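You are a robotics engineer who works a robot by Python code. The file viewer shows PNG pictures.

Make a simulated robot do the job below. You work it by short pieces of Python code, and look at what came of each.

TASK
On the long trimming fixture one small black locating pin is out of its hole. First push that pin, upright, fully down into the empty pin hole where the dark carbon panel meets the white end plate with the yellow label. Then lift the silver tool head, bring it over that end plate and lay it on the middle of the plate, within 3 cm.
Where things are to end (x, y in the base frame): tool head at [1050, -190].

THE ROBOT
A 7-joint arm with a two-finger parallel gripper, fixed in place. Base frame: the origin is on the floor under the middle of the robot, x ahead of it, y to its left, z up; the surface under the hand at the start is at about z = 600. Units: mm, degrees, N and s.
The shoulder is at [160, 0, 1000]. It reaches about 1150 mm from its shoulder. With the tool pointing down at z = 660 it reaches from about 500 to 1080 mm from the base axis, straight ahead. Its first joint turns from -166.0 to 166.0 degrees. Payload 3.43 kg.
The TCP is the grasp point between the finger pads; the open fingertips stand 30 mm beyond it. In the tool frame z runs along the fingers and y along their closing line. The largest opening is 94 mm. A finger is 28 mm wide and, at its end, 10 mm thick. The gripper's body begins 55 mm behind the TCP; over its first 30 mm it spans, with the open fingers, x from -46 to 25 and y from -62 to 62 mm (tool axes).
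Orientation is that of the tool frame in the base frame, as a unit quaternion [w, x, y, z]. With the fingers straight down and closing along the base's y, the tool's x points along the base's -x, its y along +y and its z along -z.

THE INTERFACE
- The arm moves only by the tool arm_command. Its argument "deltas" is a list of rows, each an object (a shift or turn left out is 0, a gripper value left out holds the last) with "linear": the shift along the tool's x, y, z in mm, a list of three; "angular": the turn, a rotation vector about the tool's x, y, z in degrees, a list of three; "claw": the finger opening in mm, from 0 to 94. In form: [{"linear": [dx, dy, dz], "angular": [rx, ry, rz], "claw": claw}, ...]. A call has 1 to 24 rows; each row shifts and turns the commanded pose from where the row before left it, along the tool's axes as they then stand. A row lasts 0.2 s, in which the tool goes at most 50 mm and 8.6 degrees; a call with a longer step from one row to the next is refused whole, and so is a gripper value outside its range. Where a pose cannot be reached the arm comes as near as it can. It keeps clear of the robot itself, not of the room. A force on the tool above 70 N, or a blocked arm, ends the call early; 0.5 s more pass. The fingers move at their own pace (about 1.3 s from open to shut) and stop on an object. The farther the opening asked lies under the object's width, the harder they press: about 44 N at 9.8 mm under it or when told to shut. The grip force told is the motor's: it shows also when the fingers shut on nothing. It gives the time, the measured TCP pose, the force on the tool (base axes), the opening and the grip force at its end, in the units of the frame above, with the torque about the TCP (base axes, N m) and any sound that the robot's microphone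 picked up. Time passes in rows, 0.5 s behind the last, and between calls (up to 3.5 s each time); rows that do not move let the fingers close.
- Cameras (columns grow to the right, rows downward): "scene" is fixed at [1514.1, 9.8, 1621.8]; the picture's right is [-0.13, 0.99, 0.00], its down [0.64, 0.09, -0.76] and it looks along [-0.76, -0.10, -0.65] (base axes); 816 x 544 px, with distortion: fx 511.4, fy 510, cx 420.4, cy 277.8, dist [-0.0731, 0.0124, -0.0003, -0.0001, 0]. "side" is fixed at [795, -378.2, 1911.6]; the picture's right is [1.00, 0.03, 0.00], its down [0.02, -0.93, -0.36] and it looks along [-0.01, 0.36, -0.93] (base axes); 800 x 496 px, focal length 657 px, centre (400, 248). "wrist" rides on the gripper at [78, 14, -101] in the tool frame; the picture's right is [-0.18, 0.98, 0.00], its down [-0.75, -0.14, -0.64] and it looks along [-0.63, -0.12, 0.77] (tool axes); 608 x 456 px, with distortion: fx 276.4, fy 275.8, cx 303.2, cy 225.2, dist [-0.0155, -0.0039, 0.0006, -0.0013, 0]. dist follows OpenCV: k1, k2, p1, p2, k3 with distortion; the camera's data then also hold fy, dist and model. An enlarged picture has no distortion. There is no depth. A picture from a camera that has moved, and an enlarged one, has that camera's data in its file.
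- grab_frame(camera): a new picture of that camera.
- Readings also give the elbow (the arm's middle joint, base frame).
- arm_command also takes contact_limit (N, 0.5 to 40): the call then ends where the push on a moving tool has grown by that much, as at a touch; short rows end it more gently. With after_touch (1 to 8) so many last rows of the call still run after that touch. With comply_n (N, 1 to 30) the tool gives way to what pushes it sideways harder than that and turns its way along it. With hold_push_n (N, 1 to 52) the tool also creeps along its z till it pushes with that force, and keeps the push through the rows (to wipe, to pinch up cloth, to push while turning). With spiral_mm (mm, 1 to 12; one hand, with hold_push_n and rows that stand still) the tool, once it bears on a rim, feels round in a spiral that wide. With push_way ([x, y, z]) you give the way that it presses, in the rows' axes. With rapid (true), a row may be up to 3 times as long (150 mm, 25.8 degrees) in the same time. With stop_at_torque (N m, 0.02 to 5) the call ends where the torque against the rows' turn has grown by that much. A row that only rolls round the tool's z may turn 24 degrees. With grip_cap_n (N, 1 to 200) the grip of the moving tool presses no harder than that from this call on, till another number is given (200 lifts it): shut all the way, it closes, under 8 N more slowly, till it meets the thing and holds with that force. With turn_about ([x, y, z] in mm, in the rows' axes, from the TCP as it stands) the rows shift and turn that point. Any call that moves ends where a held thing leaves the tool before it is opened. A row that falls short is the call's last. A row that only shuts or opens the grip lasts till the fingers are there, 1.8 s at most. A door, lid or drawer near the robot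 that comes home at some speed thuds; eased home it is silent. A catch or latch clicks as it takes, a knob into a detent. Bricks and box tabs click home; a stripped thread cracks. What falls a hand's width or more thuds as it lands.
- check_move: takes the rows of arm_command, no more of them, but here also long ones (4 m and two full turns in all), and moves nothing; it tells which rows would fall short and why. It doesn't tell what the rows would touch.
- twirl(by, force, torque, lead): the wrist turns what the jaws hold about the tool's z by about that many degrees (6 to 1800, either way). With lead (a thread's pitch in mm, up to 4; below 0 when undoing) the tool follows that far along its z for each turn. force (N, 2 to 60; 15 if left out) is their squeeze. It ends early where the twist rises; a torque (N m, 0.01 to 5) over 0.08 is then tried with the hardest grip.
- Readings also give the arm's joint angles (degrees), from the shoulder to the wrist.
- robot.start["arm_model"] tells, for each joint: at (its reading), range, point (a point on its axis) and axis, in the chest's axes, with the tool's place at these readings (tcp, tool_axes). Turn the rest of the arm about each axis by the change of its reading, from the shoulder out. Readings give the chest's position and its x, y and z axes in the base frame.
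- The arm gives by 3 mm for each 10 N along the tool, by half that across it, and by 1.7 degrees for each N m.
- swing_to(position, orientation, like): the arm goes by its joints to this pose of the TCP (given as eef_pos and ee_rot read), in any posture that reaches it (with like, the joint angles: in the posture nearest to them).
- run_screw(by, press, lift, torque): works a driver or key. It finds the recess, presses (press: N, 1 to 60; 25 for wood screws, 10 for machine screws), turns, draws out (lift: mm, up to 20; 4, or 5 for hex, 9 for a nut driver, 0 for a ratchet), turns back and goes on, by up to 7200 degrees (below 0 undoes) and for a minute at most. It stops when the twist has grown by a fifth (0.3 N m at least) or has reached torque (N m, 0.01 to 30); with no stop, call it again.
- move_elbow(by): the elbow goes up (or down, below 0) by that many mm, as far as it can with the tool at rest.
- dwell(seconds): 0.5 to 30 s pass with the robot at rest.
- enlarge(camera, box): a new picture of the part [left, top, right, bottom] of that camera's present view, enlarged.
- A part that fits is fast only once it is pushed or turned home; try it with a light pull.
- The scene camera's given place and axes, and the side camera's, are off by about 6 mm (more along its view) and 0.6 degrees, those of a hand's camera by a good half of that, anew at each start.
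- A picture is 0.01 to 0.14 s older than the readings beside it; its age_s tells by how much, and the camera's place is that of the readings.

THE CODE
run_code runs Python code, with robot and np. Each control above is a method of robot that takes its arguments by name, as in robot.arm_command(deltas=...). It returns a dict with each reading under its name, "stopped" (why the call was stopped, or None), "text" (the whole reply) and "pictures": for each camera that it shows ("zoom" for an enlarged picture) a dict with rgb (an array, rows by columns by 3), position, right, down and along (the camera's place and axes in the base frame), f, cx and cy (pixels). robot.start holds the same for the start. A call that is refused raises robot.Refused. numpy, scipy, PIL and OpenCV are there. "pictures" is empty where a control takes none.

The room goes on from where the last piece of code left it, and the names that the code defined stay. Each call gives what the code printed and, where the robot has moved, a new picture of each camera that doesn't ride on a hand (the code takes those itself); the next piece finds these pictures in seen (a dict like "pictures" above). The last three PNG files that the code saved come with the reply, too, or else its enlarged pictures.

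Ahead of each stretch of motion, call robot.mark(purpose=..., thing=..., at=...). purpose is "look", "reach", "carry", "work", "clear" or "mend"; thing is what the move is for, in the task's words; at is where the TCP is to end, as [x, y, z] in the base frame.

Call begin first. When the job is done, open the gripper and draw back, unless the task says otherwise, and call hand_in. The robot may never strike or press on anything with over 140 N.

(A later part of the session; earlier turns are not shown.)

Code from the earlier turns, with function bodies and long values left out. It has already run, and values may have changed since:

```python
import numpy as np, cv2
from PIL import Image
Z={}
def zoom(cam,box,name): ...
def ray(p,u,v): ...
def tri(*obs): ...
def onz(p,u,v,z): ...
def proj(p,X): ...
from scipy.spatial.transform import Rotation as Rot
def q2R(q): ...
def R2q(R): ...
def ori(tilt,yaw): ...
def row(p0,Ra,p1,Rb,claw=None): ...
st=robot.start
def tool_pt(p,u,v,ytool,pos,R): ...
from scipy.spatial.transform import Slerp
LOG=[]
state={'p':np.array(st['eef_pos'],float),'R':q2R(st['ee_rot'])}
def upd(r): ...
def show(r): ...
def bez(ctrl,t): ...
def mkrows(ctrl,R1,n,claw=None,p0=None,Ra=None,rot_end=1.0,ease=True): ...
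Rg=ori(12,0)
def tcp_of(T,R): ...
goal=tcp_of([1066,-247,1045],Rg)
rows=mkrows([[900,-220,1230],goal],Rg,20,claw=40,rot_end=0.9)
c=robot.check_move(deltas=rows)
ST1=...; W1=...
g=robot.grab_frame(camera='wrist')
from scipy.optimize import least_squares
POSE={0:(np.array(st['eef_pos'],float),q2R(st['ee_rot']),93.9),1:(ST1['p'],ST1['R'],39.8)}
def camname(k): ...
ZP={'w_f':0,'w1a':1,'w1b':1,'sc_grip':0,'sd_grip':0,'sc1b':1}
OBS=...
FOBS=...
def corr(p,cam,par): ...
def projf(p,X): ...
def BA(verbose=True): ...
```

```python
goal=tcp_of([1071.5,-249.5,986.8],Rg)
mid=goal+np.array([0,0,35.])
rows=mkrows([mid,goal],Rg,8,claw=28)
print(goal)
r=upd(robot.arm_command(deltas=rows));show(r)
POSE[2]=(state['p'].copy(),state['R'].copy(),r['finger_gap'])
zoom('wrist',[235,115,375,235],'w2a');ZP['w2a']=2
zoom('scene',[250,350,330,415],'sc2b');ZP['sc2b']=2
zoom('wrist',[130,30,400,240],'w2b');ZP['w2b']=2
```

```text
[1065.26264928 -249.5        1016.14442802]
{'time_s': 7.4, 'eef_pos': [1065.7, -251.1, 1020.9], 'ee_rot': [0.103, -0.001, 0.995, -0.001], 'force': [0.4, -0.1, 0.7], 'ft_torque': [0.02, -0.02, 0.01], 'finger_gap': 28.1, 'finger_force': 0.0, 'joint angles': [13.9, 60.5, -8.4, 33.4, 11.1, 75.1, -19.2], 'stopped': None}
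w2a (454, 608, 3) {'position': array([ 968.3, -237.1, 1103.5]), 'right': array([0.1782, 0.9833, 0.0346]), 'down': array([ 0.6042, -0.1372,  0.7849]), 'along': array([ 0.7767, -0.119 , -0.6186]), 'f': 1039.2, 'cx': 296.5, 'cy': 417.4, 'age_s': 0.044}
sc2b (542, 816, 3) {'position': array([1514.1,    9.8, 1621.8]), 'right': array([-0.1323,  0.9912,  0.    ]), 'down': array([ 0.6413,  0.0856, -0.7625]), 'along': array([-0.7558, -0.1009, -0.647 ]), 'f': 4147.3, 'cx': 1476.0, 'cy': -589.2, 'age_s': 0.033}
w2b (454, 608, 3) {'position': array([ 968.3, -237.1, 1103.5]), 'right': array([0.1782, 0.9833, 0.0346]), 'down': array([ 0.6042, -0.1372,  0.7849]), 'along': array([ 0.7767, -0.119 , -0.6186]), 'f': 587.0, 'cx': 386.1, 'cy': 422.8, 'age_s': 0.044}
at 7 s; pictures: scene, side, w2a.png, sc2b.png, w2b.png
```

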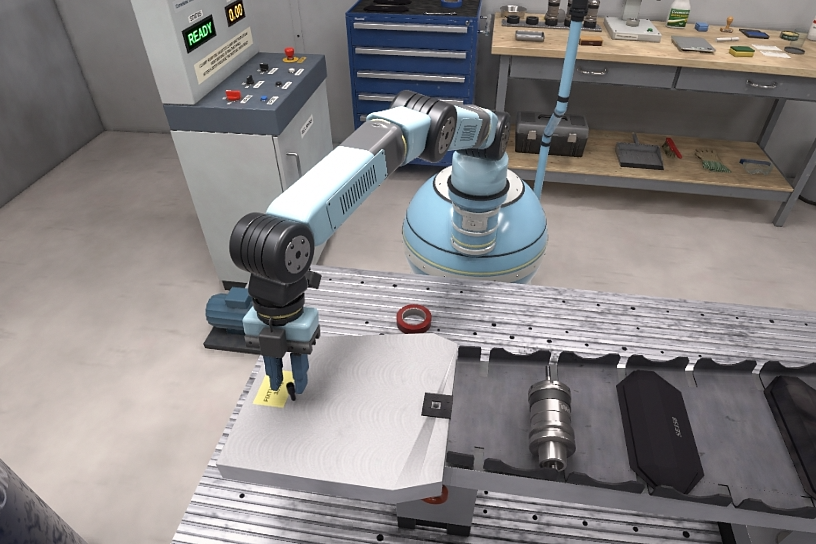

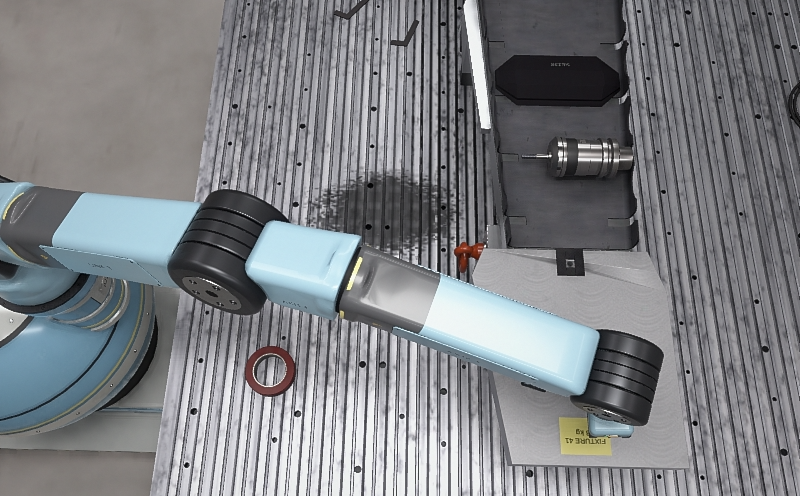

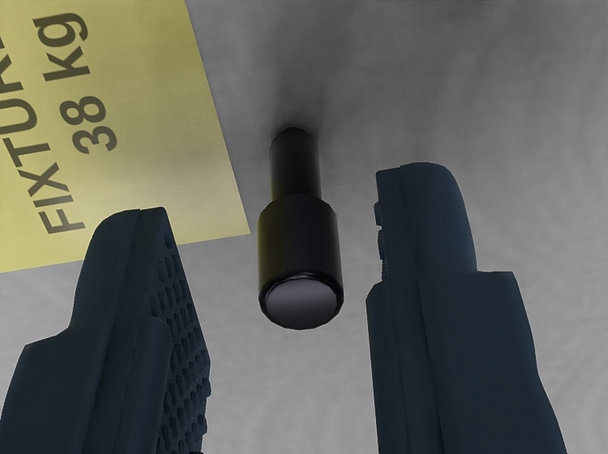

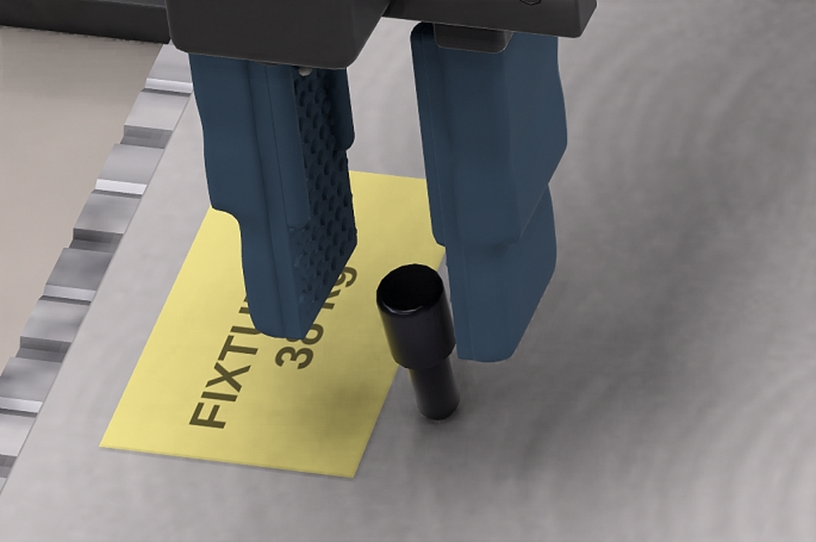

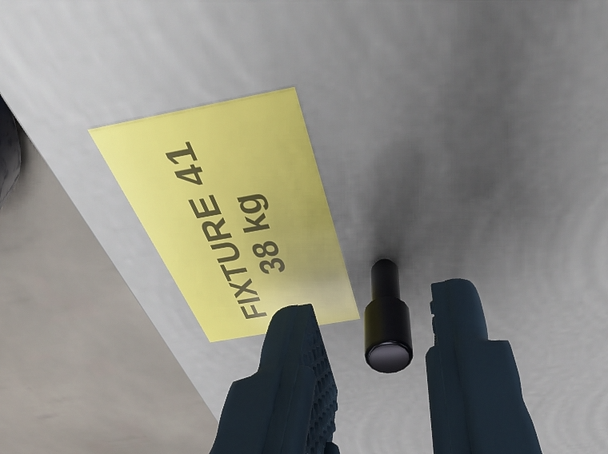

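```python
r=upd(robot.dwell(seconds=0.5));show(r)
POSE[3]=(state['p'].copy(),state['R'].copy(),r['finger_gap'])
zoom('wrist',[235,115,375,235],'w3a');ZP['w3a']=3
zoom('scene',[250,350,330,415],'sc3b');ZP['sc3b']=3
zoom('wrist',[130,30,400,240],'w3b');ZP['w3b']=3
```

```text
{'time_s': 7.9, 'eef_pos': [1065.6, -251.1, 1020.9], 'ee_rot': [0.103, -0.001, 0.995, -0.001], 'force': [-0.2, 0.1, -0.6], 'ft_torque': [0.02, 0.0, -0.01], 'finger_gap': 28.1, 'finger_force': 0.1, 'joint angles': [13.9, 60.5, -8.4, 33.3, 11.1, 75.1, -19.2], 'stopped': None}
w3a (454, 608, 3) {'position': array([ 968.2, -237.1, 1103.6]), 'right': array([0.1784, 0.9833, 0.0346]), 'down': array([ 0.6043, -0.1373,  0.7848]), 'along': array([ 0.7766, -0.119 , -0.6187]), 'f': 1039.2, 'cx': 296.5, 'cy': 417.4, 'age_s': 0.052}
sc3b (542, 816, 3) {'position': array([1514.1,    9.8, 1621.8]), 'right': array([-0.1323,  0.9912,  0.    ]), 'down': array([ 0.6413,  0.0856, -0.7625]), 'along': array([-0.7558, -0.1009, -0.647 ]), 'f': 4147.3, 'cx': 1476.0, 'cy': -589.2, 'age_s': 0.041}
w3b (454, 608, 3) {'position': array([ 968.2, -237.1, 1103.6]), 'right': array([0.1784, 0.9833, 0.0346]), 'down': array([ 0.6043, -0.1373,  0.7848]), 'along': array([ 0.7766, -0.119 , -0.6187]), 'f': 587.0, 'cx': 386.1, 'cy': 422.8, 'age_s': 0.052}
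at 8 s; pictures: scene, side, w3a.png, sc3b.png, w3b.png
```

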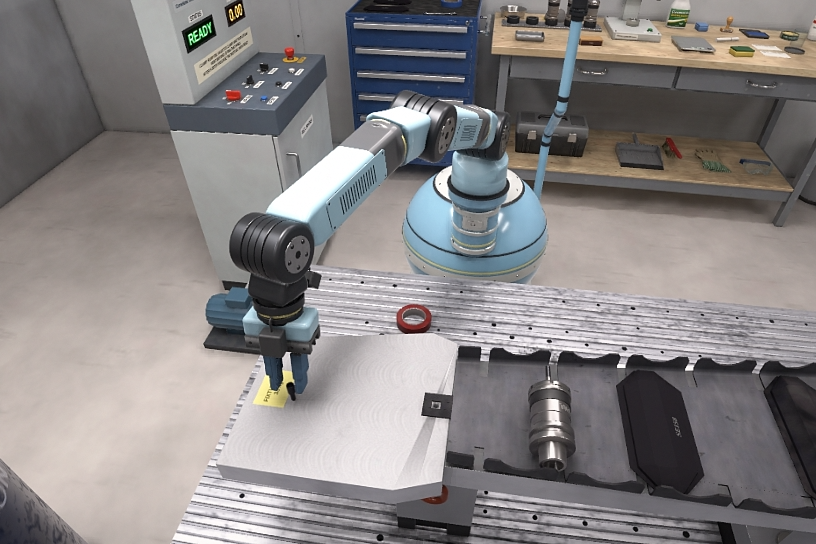

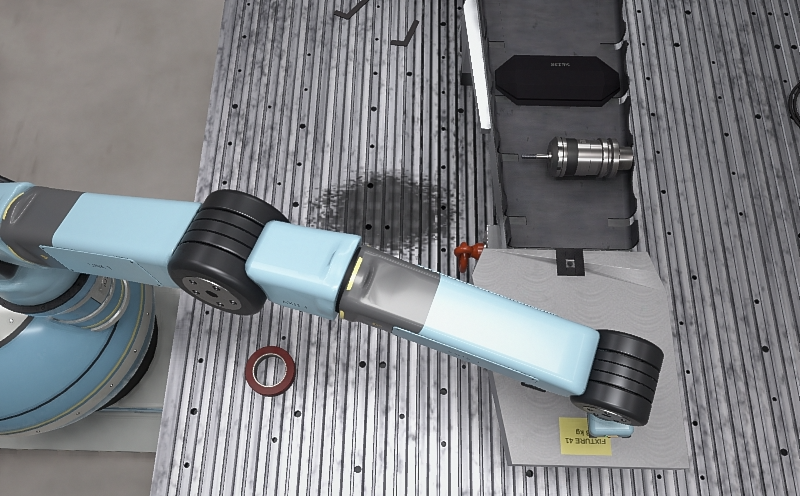

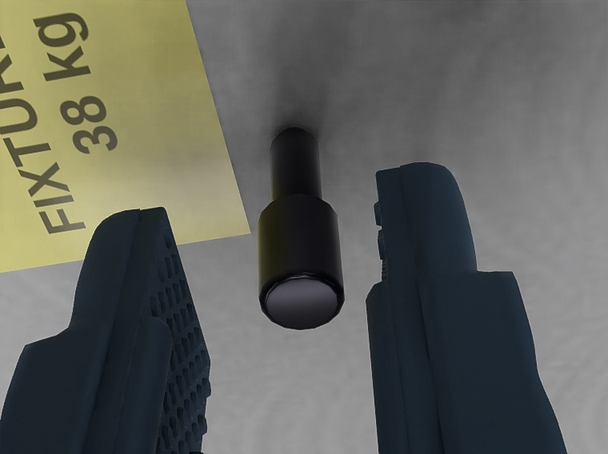

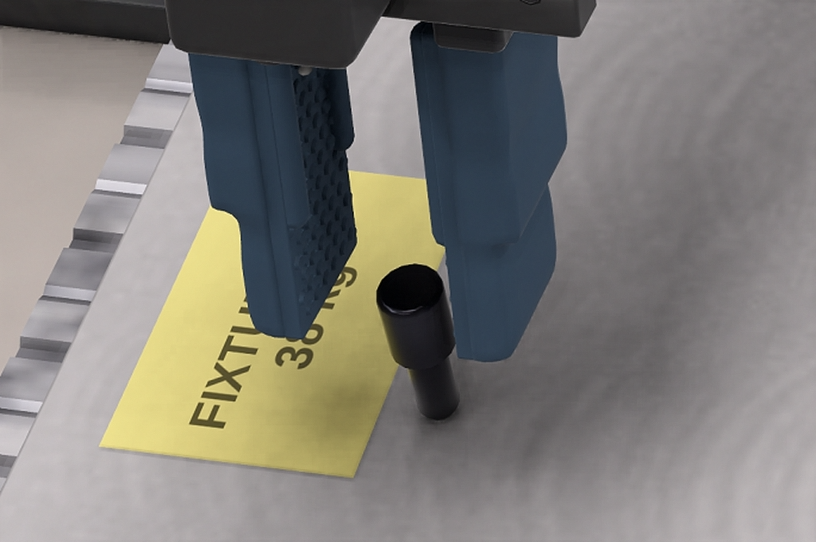

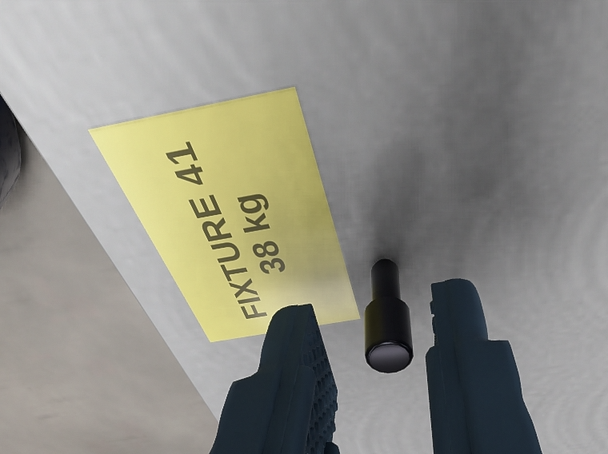

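```python
POSE.pop(3,None)
for k in ('w3a','sc3b','w3b'):ZP[k]=2
OBS+=[('w3a','pin',302,301),('w3a','lb',250,233),('w3b','la',295,86),('w3b','lb',360,319),('w3b','lc',88,129),('w3b','ld',211,342),('w3b','pin',389,357),
('sc3b','pin',410,290),('sc3b','lb',356,478),('sc3b','ld',99,446)]
FOBS+=[('w3a',1,-1,163,207),('w3a',1,1,376,171),('w3a',-1,-1,210,362),('sc3b',-1,-1,303,338),('sc3b',1,-1,356,243),('sc3b',-1,1,459,358)]
CAMT=np.array([78,14,-101.])
def BA(verbose=True):
    names=sorted({o[1] for o in OBS})
    X0=np.array([tri(*[(Z[o[0]],o[2],o[3]) for o in OBS if o[1]==n])[0] for n in names])
    keys=sorted(POSE);npz=len(keys)
    def unpack(x):
        return {'scene':x[0:6],'side':x[6:12],'wrist':x[12:18]},x[18:21],dict(zip(keys,x[21:21+6*npz].reshape(-1,6))),dict(zip(names,x[21+6*npz:].reshape(-1,3)))
    def res(x):
        C,fg,dp,P=unpack(x);r=[];cc={}
        def cam(k):
            if k not in cc: cc[k]=getcam(k,C,dp)
            return cc[k]
        for k,n,u,v in OBS:
            uv,z=projf(cam(k),P[n]);r+=list((uv-[u,v])/1.5)
        for k,sx,sy,u,v in FOBS:
            pp,RR=getpose(ZP[k],dp);g=POSE[ZP[k]][2];X=pp+RR@np.array([sx*fg[0],sy*(g/2+fg[2]),fg[1]])
            uv,z=projf(cam(k),X);r+=list((uv-[u,v])/2.5)
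        for c,s in (('scene',1),('side',1),('wrist',.55)):
            r+=list(C[c][:3]/(np.array([4,4,7])*s))+list(C[c][3:]/(.45*s))
        r+=[(fg[0]-13.5)/1.5,(fg[1]-30)/.5,fg[2]/1.]
        for k in keys:r+=list(dp[k][:3]/1.2)+list(dp[k][3:]/.15)
        return np.array(r)
    x0=np.r_[np.zeros(18),14,30,0,np.zeros(6*npz),X0.ravel()]
    s=least_squares(res,x0);C,fg,dp,P=unpack(s.x)
    if verbose:
        print('cost',s.cost,'fg',fg)
        for k in keys:print('pose',k,dp[k].round(2),getpose(k,dp)[0].round(1))
        for c in C:print(c,C[c].round(2))
        for n in P:print(n,P[n].round(1))
        r=s.fun;N=len(OBS)
        print('obs',[(o[0],o[1],(r[2*i:2*i+2]*1.5).round(1).tolist()) for i,o in enumerate(OBS) if np.abs(r[2*i:2*i+2]).max()>1.2])
        print('fobs',[(o[0],(r[2*N+2*i:2*N+2*i+2]*2.5).round(1).tolist()) for i,o in enumerate(FOBS)])
    return C,fg,dp,P
Acam=np.array([Z['w_f']['right'],Z['w_f']['down'],Z['w_f']['along']],float).T
Acam=Rot.from_matrix(POSE[0][1].T@Acam).as_matrix()
def getpose(i,dp):
    pp,RR,g=POSE[i];return pp+dp[i][:3],Rot.from_rotvec(np.radians(dp[i][3:])).as_matrix()@RR
def getcam(k,C,dp):
    p=Z[k]
    if camname(k)=='wrist':
        pp,RR=getpose(ZP[k],dp);p=dict(p);p['position']=pp+RR@CAMT;p['right'],p['down'],p['along']=(RR@Acam).T
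    return corr(p,camname(k),C[camname(k)])
C,fg,dp,P=BA()
pp,RR=getpose(2,dp);print('tip centre',pp+30*RR[:,2],'pin-tip',P['pin']-(pp+30*RR[:,2]))
```

```text
cost 10.0211893180906 fg [13.48491382 29.88831321  0.7549319 ]
pose 0 [ 0.18  0.34  0.36  0.01 -0.   -0.01] [ 471.2  -85.9 1277.7]
pose 1 [ 0.86 -0.15  0.18 -0.06 -0.04  0.03] [1060.  -245.6 1072.5]
pose 2 [-1.15  0.06 -0.5  -0.01  0.    0.03] [1064.6 -251.  1020.4]
scene [-1.37 -0.01  0.39 -0.58 -0.07 -0.36]
side [ 1.17  1.46 -0.52 -0.08  0.14  0.14]
wrist [ 1.89 -2.29  1.39 -0.02  0.04 -0.25]
b1 [1030.8  -48.6  961.6]
b2 [1072.8  -48.5  962.2]
b3 [1031.3   -4.   962.4]
b4 [1073.1   -4.   962.9]
b5 [1058.8  -48.6  962.2]
b6 [1045.4  -48.6  962.3]
hole [1052.   -28.7  959.8]
la [1019.7 -260.4  959.8]
lb [1089.5 -260.3  959.7]
lc [1019.7 -310.3  959.6]
ld [1089.4 -310.3  959.4]
pin [1071.9 -249.4  995.9]
tip [979.4 138.7 994.4]
obs []
fobs [('sc1b', [-0.6, 0.9]), ('sc1b', [0.3, -1.7]), ('sc1b', [-0.0, 0.7]), ('w1a', [0.3, 0.3]), ('w1a', [-0.4, 0.2]), ('w_f', [0.0, -0.0]), ('w_f', [0.2, 0.3]), ('w_f', [-0.6, 0.7]), ('w_f', [-0.3, -1.5]), ('sc_grip', [-0.5, 0.2]), ('sc_grip', [0.1, 0.5]), ('sd_grip', [-0.8, 0.8]), ('sd_grip', [0.2, -0.7]), ('w3a', [0.4, 0.1]), ('w3a', [0.8, 0.2]), ('w3a', [-0.6, -0.5]), ('sc3b', [-0.0, 0.8]), ('sc3b', [0.6, -0.4]), ('sc3b', [0.0, -0.6])]
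tip centre [1070.69755443 -251.09420985  991.0377727 ] pin-tip [1.21390582 1.72491682 4.86386487]
at 8 s; pictures: none, as the robot has not moved
```

```python
def drow(dv,claw=None,R=None):
    R=state['R'] if R is None else R
    d={'linear':[float(x) for x in R.T@np.array(dv,float)]}
    if claw is not None:d['claw']=float(claw)
    return d
dv=np.array([1.5,1.7,-4.2])
rows=[drow(dv/2,22),drow(dv/2,22),drow([0,0,0],22),{'claw':0}]
r=upd(robot.arm_command(deltas=rows));show(r)
POSE[4]=(state['p'].copy(),state['R'].copy(),r['finger_gap'])
zoom('wrist',[235,115,375,235],'w4a');ZP['w4a']=4
zoom('scene',[250,350,330,415],'sc4b');ZP['sc4b']=4
zoom('wrist',[130,30,400,240],'w4b');ZP['w4b']=4
```

```text
{'time_s': 9.2, 'eef_pos': [1066.9, -249.4, 1016.5], 'ee_rot': [0.103, 0.0, 0.995, -0.001], 'force': [0.0, 0.8, 0.7], 'ft_torque': [-0.03, -0.02, 0.02], 'finger_gap': 10.8, 'finger_force': 44.0, 'joint angles': [13.8, 60.9, -8.4, 33.0, 11.1, 75.1, -19.1], 'stopped': None}
w4a (454, 608, 3) {'position': array([ 970.2, -234.6, 1098.9]), 'right': array([0.1795, 0.9831, 0.0351]), 'down': array([ 0.6064, -0.1387,  0.783 ]), 'along': array([ 0.7747, -0.1193, -0.621 ]), 'f': 1039.2, 'cx': 296.5, 'cy': 417.4, 'age_s': 0.035}
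sc4b (542, 816, 3) {'position': array([1514.1,    9.8, 1621.8]), 'right': array([-0.1323,  0.9912,  0.    ]), 'down': array([ 0.6413,  0.0856, -0.7625]), 'along': array([-0.7558, -0.1009, -0.647 ]), 'f': 4147.3, 'cx': 1476.0, 'cy': -589.2, 'age_s': 0.023}
w4b (454, 608, 3) {'position': array([ 970.2, -234.6, 1098.9]), 'right': array([0.1795, 0.9831, 0.0351]), 'down': array([ 0.6064, -0.1387,  0.783 ]), 'along': array([ 0.7747, -0.1193, -0.621 ]), 'f': 587.0, 'cx': 386.1, 'cy': 422.8, 'age_s': 0.035}
at 9 s; pictures: scene, side, w4a.png, sc4b.png, w4b.png
```

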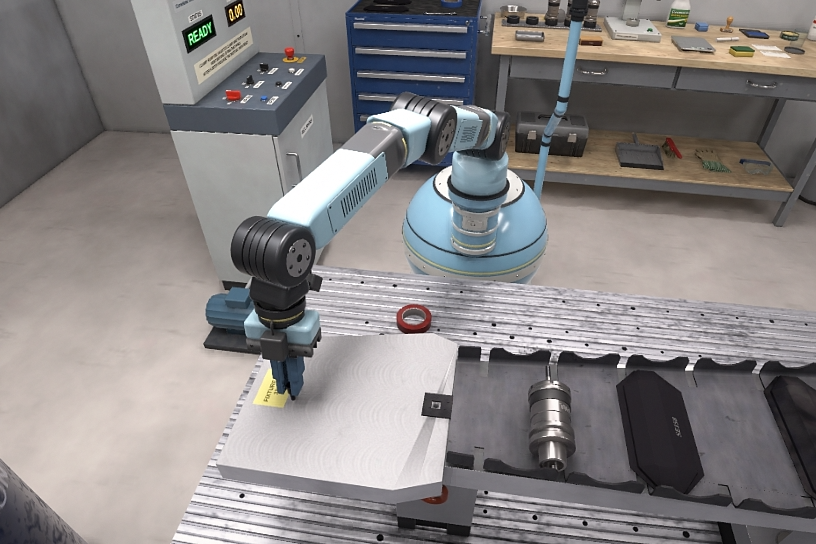

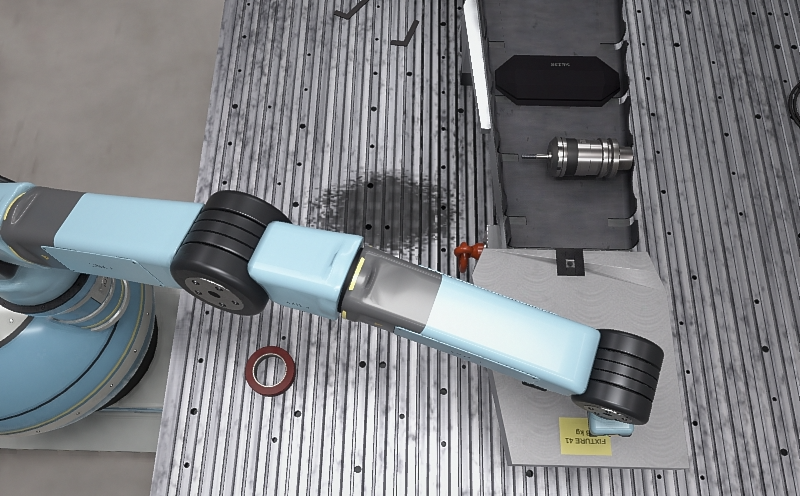

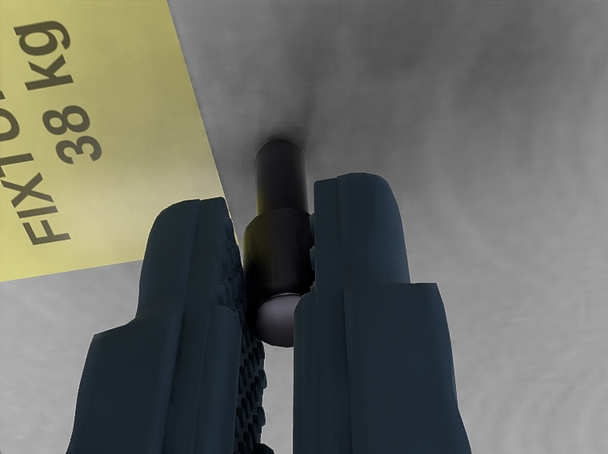

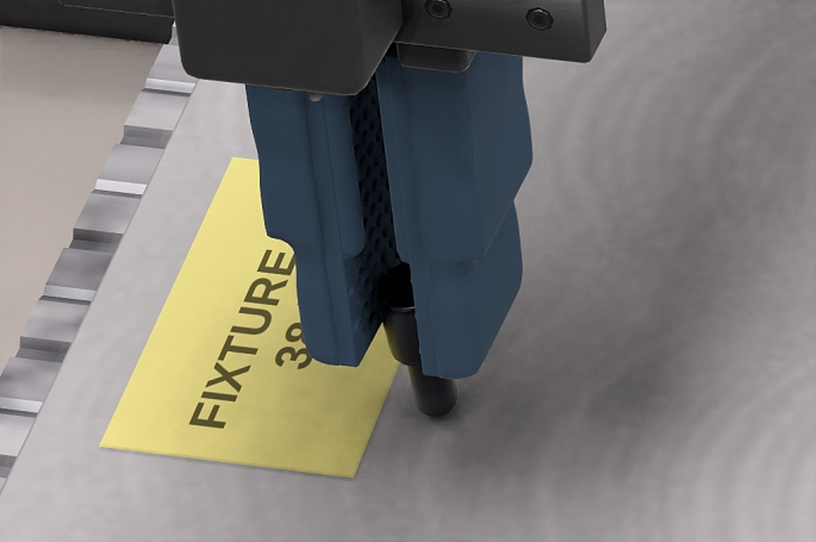

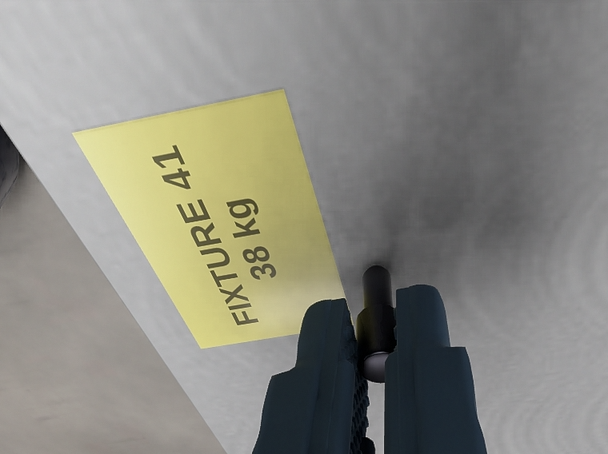

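```python
OBS+=[('w4b','la',284,88),('w4b','lc',72,133),('w4b','ld',200,349)]
FOBS+=[('w4a',1,-1,223,197),('w4a',1,1,314,181),('sc4b',-1,-1,359,365),('sc4b',-1,1,424,375)]
C,fg,dp,P=BA(False)
pp4,RR4=getpose(4,dp);print(pp4,P['pin'],P['hole'],P['pin']-(pp4+30*RR4[:,2]))
dv=P['hole']-P['pin'];dv[2]=9
p0=state['p'];goal=p0+dv
rows=mkrows([p0+[0,0,55],goal+[0,0,40],goal],state['R'],14)
print(robot.check_move(deltas=rows)['text'])
robot.mark(purpose='carry',thing='black locating pin',at=[float(x) for x in goal-[0,0,9]])
r=upd(robot.arm_command(deltas=rows));show(r)
POSE[5]=(state['p'].copy(),state['R'].copy(),r['finger_gap'])
zoom('wrist',[235,95,375,215],'w5a');ZP['w5a']=5
zoom('scene',[405,365,470,425],'sc5b');ZP['sc5b']=5
zoom('wrist',[180,40,420,240],'w5b');ZP['w5b']=5
```

```text
[1066.39300575 -249.36490501 1016.29240951] [1072.19675221 -249.42078042  995.98209857] [1052.32802322  -28.63541296  959.82321612] [-3.31861606e-01  2.78988649e-03  9.05550034e+00]
every row is in reach
{'time_s': 11.4, 'eef_pos': [1056.3, -128.6, 1056.1], 'ee_rot': [0.103, 0.0, 0.995, -0.001], 'force': [-0.1, -0.6, 0.3], 'ft_torque': [0.07, 0.0, -0.04], 'finger_gap': 0.0, 'finger_force': 33.9, 'joint angles': [5.2, 52.2, -8.8, 45.3, 9.4, 71.2, -12.2], 'stopped': 'stopped in row 9: the held thing left the tool; the commanded pose is now the measured one'}
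w5a (454, 608, 3) {'position': array([ 959.2, -114.6, 1138.1]), 'right': array([0.1803, 0.983 , 0.0353]), 'down': array([ 0.6066, -0.1394,  0.7827]), 'along': array([ 0.7743, -0.1197, -0.6215]), 'f': 1037.0, 'cx': 296.5, 'cy': 492.7, 'age_s': 0.051}
sc5b (542, 816, 3) {'position': array([1514.1,    9.8, 1621.8]), 'right': array([-0.1323,  0.9912,  0.    ]), 'down': array([ 0.6413,  0.0856, -0.7625]), 'along': array([-0.7558, -0.1009, -0.647 ]), 'f': 4542.7, 'cx': 254.8, 'cy': -778.5, 'age_s': 0.04}
w5b (454, 608, 3) {'position': array([ 959.2, -114.6, 1138.1]), 'right': array([0.1803, 0.983 , 0.0353]), 'down': array([ 0.6066, -0.1394,  0.7827]), 'along': array([ 0.7743, -0.1197, -0.6215]), 'f': 618.4, 'cx': 310.3, 'cy': 421.1, 'age_s': 0.051}
at 11 s; pictures: scene, side, w5a.png, sc5b.png, w5b.png
```

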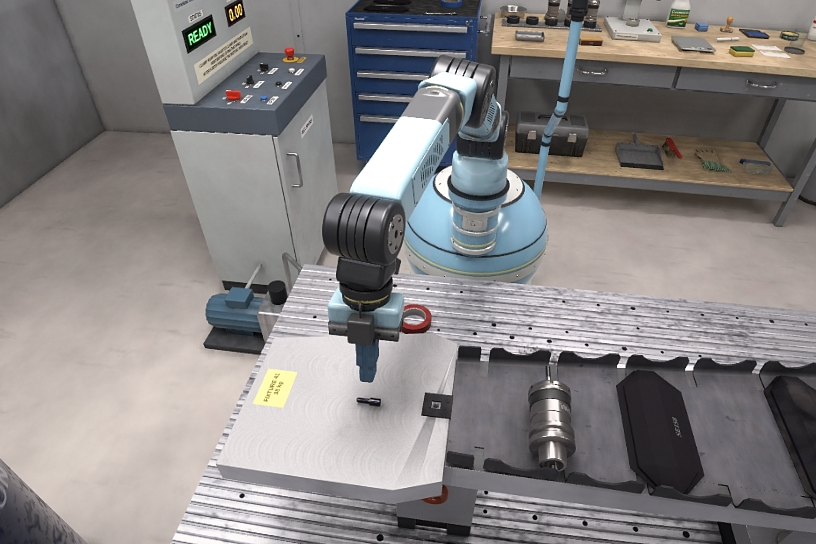

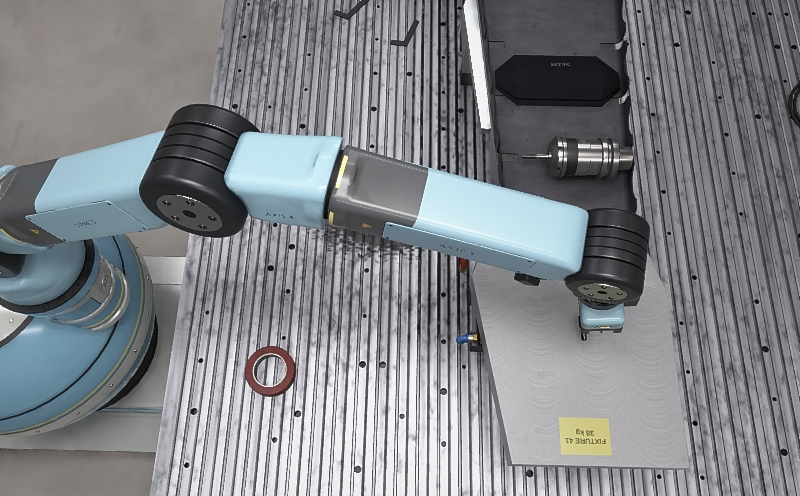

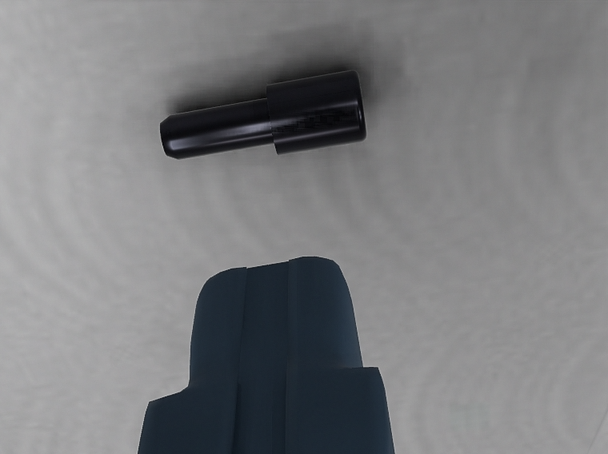

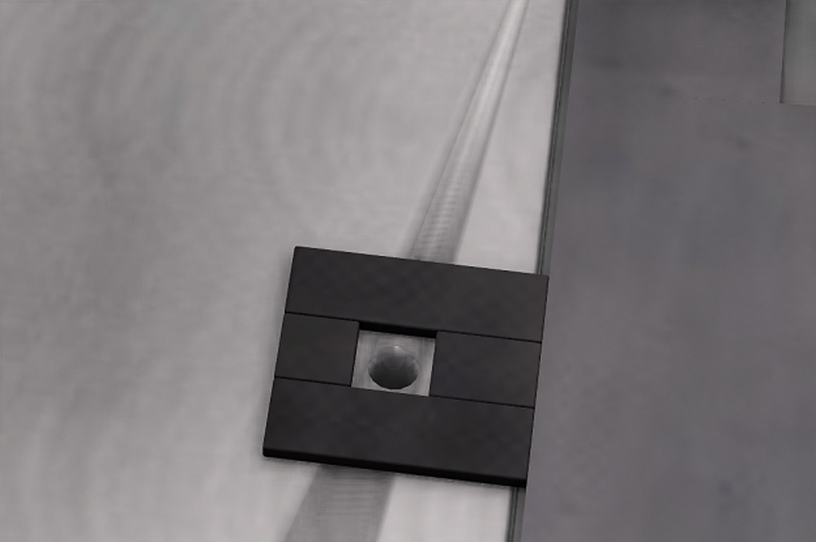

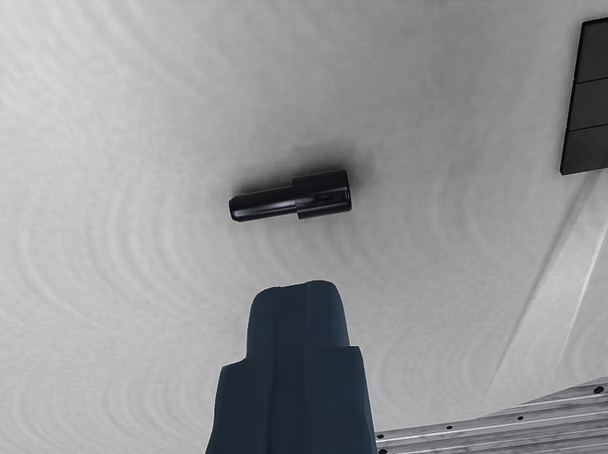

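```python
print(r['text'])
zoom('scene',[350,386,386,416],'sc5p')
zoom('side',[562,310,612,350],'sd5p')
zoom('scene',[300,180,440,410],'sc5h')
```

```text
time_s: 11.4
eef_pos: [1056.3, -128.6, 1056.1]
ee_rot: [0.103, 0.0, 0.995, -0.001]
force: [-0.1, -0.6, 0.3]
ft_torque: [0.07, 0.0, -0.04]
finger_gap: 0.0
finger_force: 33.9
joint angles: [5.2, 52.2, -8.8, 45.3, 9.4, 71.2, -12.2]
elbow: [578.2, -43.6, 1269.5]
joints allow a turn about the tool's z of: [200.0, -170.0]
chest position: [161.1, -0.1, 998.0]
chest axes: [[1.0, -0.0001, -0.0008], [0.0001, 1.0, 0.0001], [0.0008, -0.0001, 1.0]]
stopped in row 9: the held thing left the tool; the commanded pose is now the measured one
sc5p (542, 816, 3) {'position': array([1514.1,    9.8, 1621.8]), 'right': array([-0.1323,  0.9912,  0.    ]), 'down': array([ 0.6413,  0.0856, -0.7625]), 'along': array([-0.7558, -0.1009, -0.647 ]), 'f': 7396.7, 'cx': 1170.3, 'cy': -1525.6, 'age_s': 0.04}
sd5p (496, 800, 3) {'position': array([ 795. , -378.2, 1911.6]), 'right': array([0.9997, 0.025 , 0.    ]), 'down': array([ 0.0233, -0.9308, -0.3648]), 'along': array([-0.0091,  0.3647, -0.9311]), 'f': 8145.7, 'cx': -1918.8, 'cy': -768.8, 'age_s': 0.037}
sc5h (542, 816, 3) {'position': array([1514.1,    9.8, 1621.8]), 'right': array([-0.1323,  0.9912,  0.    ]), 'down': array([ 0.6413,  0.0856, -0.7625]), 'along': array([-0.7558, -0.1009, -0.647 ]), 'f': 1191.6, 'cx': 526.4, 'cy': 230.0, 'age_s': 0.04}
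at 11 s; pictures: sc5p.png, sd5p.png, sc5h.png
```

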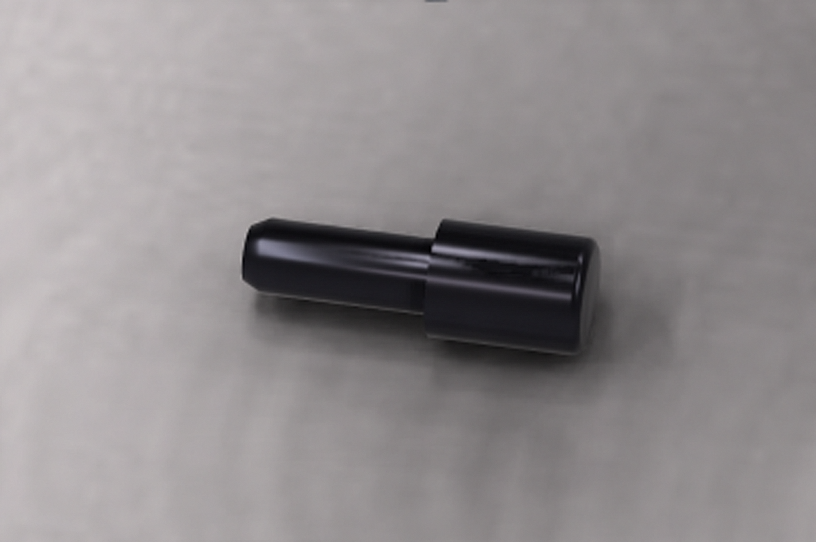

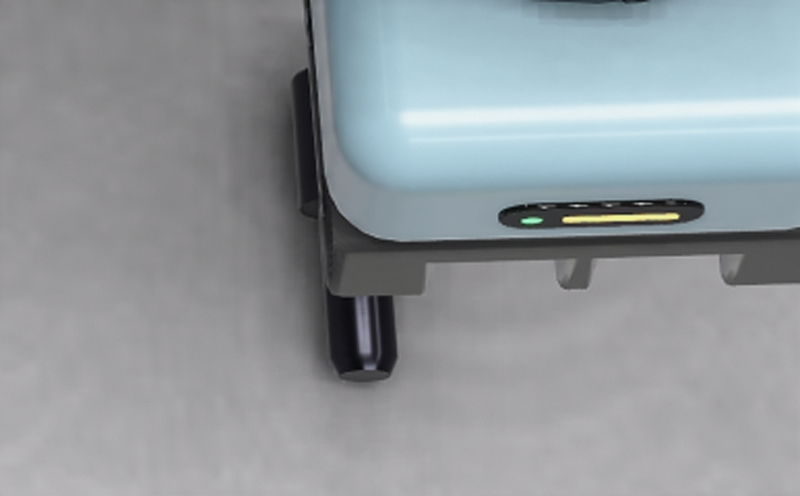

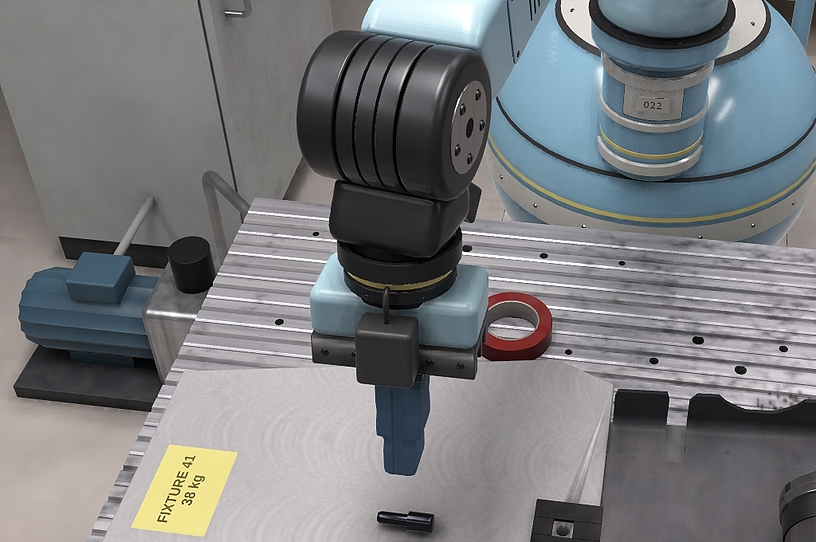

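```python
OBS+=[('w5b','b1',583,21),('w5b','b2',563,175),('w5b','b6',577,82),('w5b','b5',569,130),('sc5b','hole',393,367),('sc5b','b1',296,247),('sc5b','b2',264,448)]
C,fg,dp,P=BA()
def cc(k):return getcam(k,C,dp)
print('tip',tri((cc('sc5p'),250,254),(cc('sd5p'),364,374),(cc('w5a'),163,139)))
print('top',tri((cc('sc5p'),590,295),(cc('w5a'),361,105)))
print('shoulder',tri((cc('sc5p'),433,278),(cc('w5a'),272,119)))
for z in (966,):
    print(onz(cc('sc5p'),250,254,z),onz(cc('sc5p'),433,278,z),onz(cc('sc5p'),590,295,z))
    print(onz(cc('w5a'),163,139,z),onz(cc('w5a'),272,119,z),onz(cc('w5a'),361,105,z),onz(cc('sd5p'),364,374,z))
print(proj(cc('sc5h'),cc('w5a')['position']),proj(seen['side'],cc('w5a')['position']))
zoom('side',[490,190,690,350],'sd5h')
zoom('side',[505,255,560,300],'sd5c')
```

```text
cost 11.982393366872577 fg [13.48503915 29.89977783  0.79639253]
pose 0 [ 0.21  0.42  0.35  0.01 -0.   -0.01] [ 471.2  -85.8 1277.6]
pose 1 [ 1.22 -0.25  0.36 -0.06 -0.05  0.01] [1060.3 -245.7 1072.7]
pose 2 [-0.78 -0.04 -0.37 -0.01 -0.01  0.02] [1064.9 -251.1 1020.5]
pose 4 [-0.41 -0.02 -0.15 -0.01  0.02  0.05] [1066.5 -249.4 1016.3]
pose 5 [-0.33  0.18 -0.2   0.    0.02 -0.01] [1056.  -128.4 1055.9]
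scene [-1.6  -0.42 -0.32 -0.61 -0.05 -0.36]
side [ 1.03  1.6  -0.99 -0.07  0.17  0.14]
wrist [ 1.88 -2.19  1.38  0.01  0.04 -0.25]
b1 [1031.2  -48.6  961.5]
b2 [1073.3  -48.5  962.3]
b3 [1031.7   -4.   962.5]
b4 [1073.5   -4.   963. ]
b5 [1059.2  -48.6  962.4]
b6 [1045.9  -48.5  962.4]
hole [1052.5  -28.7  959.9]
la [1020.1 -260.4  959.8]
lb [1089.9 -260.4  959.8]
lc [1020.  -310.4  959.7]
ld [1089.8 -310.5  959.5]
pin [1072.3 -249.5  996. ]
tip [979.9 138.8 994.5]
obs []
fobs [('sc1b', [-0.7, 0.9]), ('sc1b', [0.2, -1.7]), ('sc1b', [0.2, 0.7]), ('w1a', [0.2, 0.3]), ('w1a', [-0.3, 0.0]), ('w_f', [-0.1, -0.1]), ('w_f', [0.1, 0.2]), ('w_f', [-0.5, 0.6]), ('w_f', [-0.2, -1.6]), ('sc_grip', [-0.6, 0.2]), ('sc_grip', [0.1, 0.5]), ('sd_grip', [-0.9, 0.9]), ('sd_grip', [0.2, -0.6]), ('w3a', [0.1, -0.0]), ('w3a', [1.1, -0.1]), ('w3a', [-0.8, -0.6]), ('sc3b', [-0.1, 0.7]), ('sc3b', [0.5, -0.4]), ('sc3b', [0.3, -0.6]), ('w4a', [1.4, -0.3]), ('w4a', [-0.3, 0.6]), ('sc4b', [-0.6, 1.0]), ('sc4b', [-0.5, -1.1])]
tip (array([1062.9, -150. ,  965.8]), [0.1, 0.2, 0.2])
top (array([1063.1, -113.3,  965.9]), [0.1, 0.1])
shoulder (array([1063. , -129.9,  965.5]), [0.2, 0.2])
[1063.1 -149.9  966. ] [1063.4 -130.1  966. ] [1063.1 -113.2  966. ]
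[1062.6 -150.1  966. ] [1062.6 -129.6  966. ] [1063.1 -113.4  966. ] [1062.8 -149.8  966. ]
[454.1 223.5] [537.1 279.4]
sd5h (496, 800, 3) {'position': array([ 795. , -378.2, 1911.6]), 'right': array([0.9997, 0.025 , 0.    ]), 'down': array([ 0.0233, -0.9308, -0.3648]), 'along': array([-0.0091,  0.3647, -0.9311]), 'f': 2036.4, 'cx': -189.0, 'cy': 179.8, 'age_s': 0.037}
sd5c (496, 800, 3) {'position': array([ 795. , -378.2, 1911.6]), 'right': array([0.9997, 0.025 , 0.    ]), 'down': array([ 0.0233, -0.9308, -0.3648]), 'along': array([-0.0091,  0.3647, -0.9311]), 'f': 7240.7, 'cx': -1060.4, 'cy': -77.2, 'age_s': 0.037}
at 11 s; pictures: sd5h.png, sd5c.png
```

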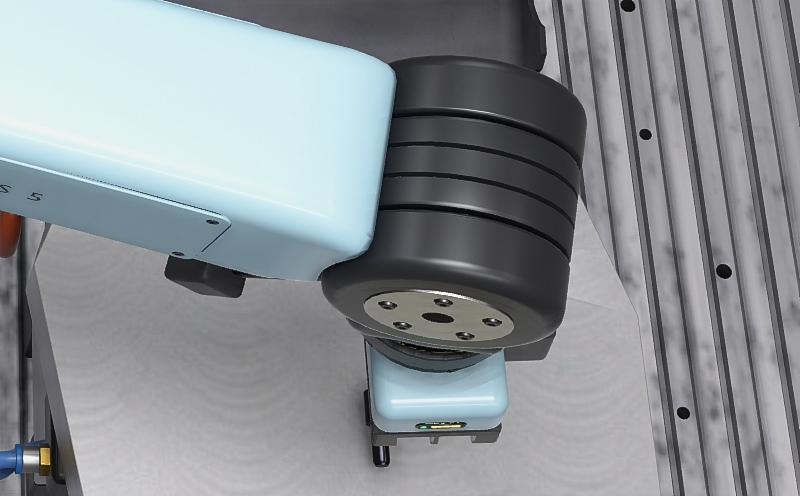

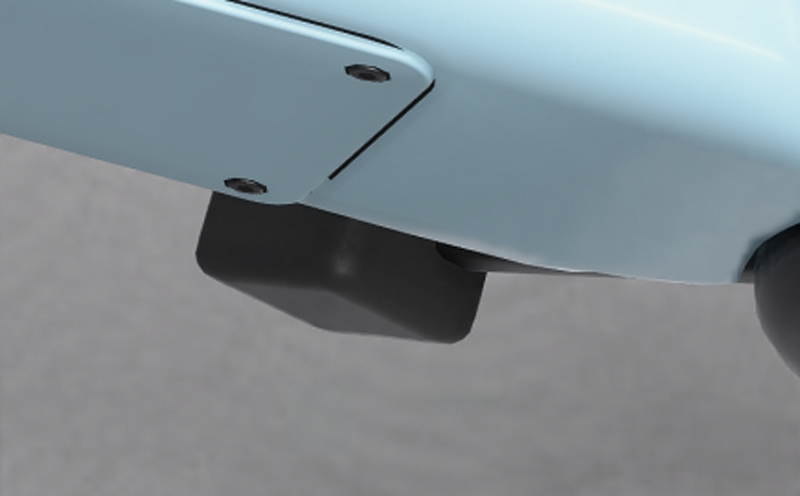

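```python
Rp=ori(-60,90);print(Rp.round(3))
CORN=np.array([-13.5,0,30.])
def rows_pt(pt,ctrl,R1,n,claw=None,p0=None,Ra=None,rot=(0,1.),ease=True):
    # path of a point that rides with the tool
    p0=state['p'] if p0 is None else p0;Ra=state['R'] if Ra is None else Ra
    a=p0+Ra@pt
    ts=np.linspace(0,1,400);pts=np.array([bez([a]+list(ctrl),t) for t in ts])
    s=np.r_[0,np.cumsum(np.linalg.norm(np.diff(pts,axis=0),axis=1))];s=s/max(s[-1],1e-9)
    v=np.minimum(1,np.minimum((np.arange(n)+.7)/2.5,(n-np.arange(n)-.3)/3.)) if ease else np.ones(n)
    u=np.r_[0,np.cumsum(v)]/v.sum()
    sl=Slerp([0,1],Rot.from_matrix([Ra,R1]))
    RR=[sl(float(np.clip((x-rot[0])/(rot[1]-rot[0]),0,1))).as_matrix() for x in u]
    PP=[np.array([np.interp(x,s,pts[:,k]) for k in range(3)])-R_@pt for x,R_ in zip(u,RR)]
    return [row(PP[i],RR[i],PP[i+1],RR[i+1],claw) for i in range(n)],PP,RR
HULL={'tip':[[x,y,30] for x in(-14,14) for y in(-25,25)],'body':[[x,y,z] for x in(-25,25) for y in(-62,62) for z in(-55,-110)],
 'box':[[-46,y,z] for y in(-18,18) for z in(-55,-100)],'cam':[[78+a,14+b,-101+c] for a in(-25,25) for b in(-25,25) for c in(-30,15)]}
def clear(PP,RR):
    out={}
    for k,v in HULL.items():
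        m=min(((p+R_@np.array(q))[2],i) for i,(p,R_) in enumerate(zip(PP,RR)) for q in v);out[k]=(round(m[0],1),m[1])
    w=[p-205*R_[:,2] for p,R_ in zip(PP,RR)]
    out['wrist-head axis']=round(min(np.hypot(x[1]-139,x[2]-994) for x in w),1)
    out['max ext']=round(max(np.linalg.norm(x-[160,0,1000]) for x in w),1)
    return out
rows,PP,RR=rows_pt(CORN,[[1063,-123,1020],[1063,-123,974]],Rp,20,claw=32,rot=(0,.95))
print(clear(PP,RR),max(np.linalg.norm(x['angular']) for x in rows),max(np.linalg.norm(x['linear']) for x in rows),PP[-1])
print(robot.check_move(deltas=rows)['text'])
# the rest: down, up and round to the hole
pg=np.array([1063,-123,960.5])-Rp@CORN
Ri=ori(30,0)
print(robot.check_move(deltas=[row(state['p'],state['R'],PP[-1],Rp),row(PP[-1],Rp,pg,Rp),row(pg,Rp,pg+[0,0,40],Rp),row(pg+[0,0,40],Rp,[1040,-29,1020],Ri)])['text'])
```

```text
[[-0.    -1.    -0.   ]
 [-0.5    0.    -0.866]
 [ 0.866  0.    -0.5  ]]
{'tip': (np.float64(973.6), 20), 'body': (np.float64(1006.5), 20), 'box': (np.float64(988.4), 20), 'cam': (np.float64(1089.6), 20), 'wrist-head axis': np.float64(127.2), 'max ext': np.float64(948.8)} 6.560848812213048 4.622333361778513 [1063.         -103.76923789 1000.69134295]
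would fall short: row 9 (row 9: the arm is stretched; short by 3.0 mm and 3.0 degrees; another posture of the arm reaches the last pose)
would fall short: row 1 (row 1: the arm is stretched; short by 32.0 mm and 59.0 degrees; another posture of the arm reaches the last pose)
at 11 s; pictures: scene, side
```

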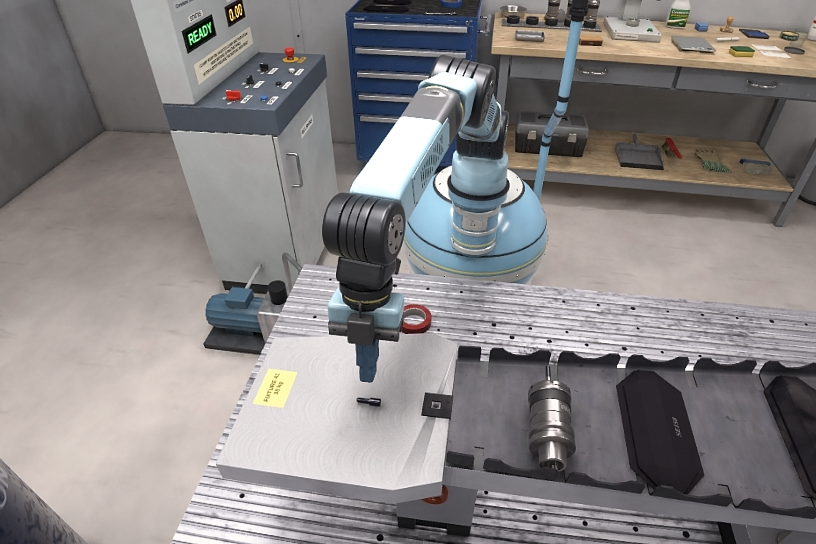

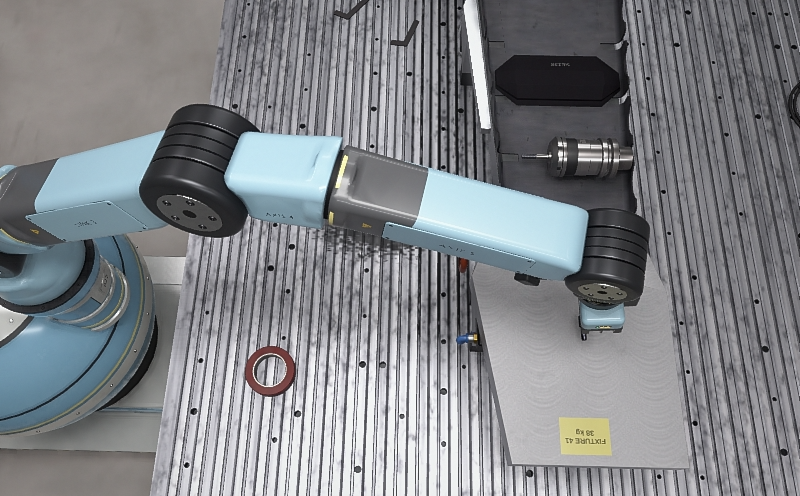

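```python
def swingtwist(Ra,Rb):
    za,zb=Ra[:,2],Rb[:,2];ax=np.cross(za,zb);ang=np.arctan2(np.linalg.norm(ax),za@zb);ax=ax/max(np.linalg.norm(ax),1e-9)
    Rs_=Rot.from_rotvec(ax*ang).as_matrix()@Ra;M=Rs_.T@Rb;tw=np.arctan2(M[1,0],M[0,0])
    return lambda u:Rot.from_rotvec(ax*ang*u).as_matrix()@Ra@Rot.from_rotvec([0,0,tw*u]).as_matrix()
def rows_pt(pt,ctrl,R1,n,claw=None,p0=None,Ra=None,rot=(0,1.),ease=True,fR=None):
    p0=state['p'] if p0 is None else p0;Ra=state['R'] if Ra is None else Ra
    a=p0+Ra@pt
    ts=np.linspace(0,1,400);pts=np.array([bez([a]+list(ctrl),t) for t in ts])
    s=np.r_[0,np.cumsum(np.linalg.norm(np.diff(pts,axis=0),axis=1))];s=s/max(s[-1],1e-9)
    v=np.minimum(1,np.minimum((np.arange(n)+.7)/2.5,(n-np.arange(n)-.3)/3.)) if ease else np.ones(n)
    u=np.r_[0,np.cumsum(v)]/v.sum()
    sl=fR or swingtwist(Ra,R1)
    RR=[sl(float(np.clip((x-rot[0])/(rot[1]-rot[0]),0,1))) for x in u]
    PP=[np.array([np.interp(x,s,pts[:,k]) for k in range(3)])-R_@pt for x,R_ in zip(u,RR)]
    return [row(PP[i],RR[i],PP[i+1],RR[i+1],claw) for i in range(n)],PP,RR
rows,PP,RR=rows_pt(CORN,[[1061,-123,1000],[1063,-123,974]],Rp,18,claw=32,rot=(0,.97))
print(clear(PP,RR),max(np.linalg.norm(x['angular']) for x in rows),max(np.linalg.norm(x['linear']) for x in rows),PP[-1])
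print(robot.check_move(deltas=rows)['text'])
# coarse check of the whole chain
ra,Pa,Ra_=rows_pt(CORN,[[1061,-123,1000],[1063,-123,974]],Rp,10,ease=False)
rb=[row(Pa[-1],Rp,pg,Rp)]
rc,Pc,Rc=rows_pt(CORN,[[1063,-123,1030],[1058,-29,1020],[1058,-29,995]],Ri,12,p0=pg,Ra=Rp,rot=(.1,.95),ease=False)
print(clear(Pc,Rc));print(robot.check_move(deltas=ra+rb+rc)['text'])
```

```text
{'tip': (np.float64(973.6), 18), 'body': (np.float64(1006.5), 18), 'box': (np.float64(988.4), 18), 'cam': (np.float64(1089.6), 18), 'wrist-head axis': np.float64(127.2), 'max ext': np.float64(911.9)} 7.51873663360183 5.251217235040436 [1063.         -103.76923789 1000.69134295]
every row is in reach
{'tip': (np.float64(960.1), 0), 'body': (np.float64(993.0), 0), 'box': (np.float64(974.9), 0), 'cam': (np.float64(1037.2), 12), 'wrist-head axis': np.float64(115.8), 'max ext': np.float64(911.6)}
every row is in reach
at 11 s; pictures: scene, side
```

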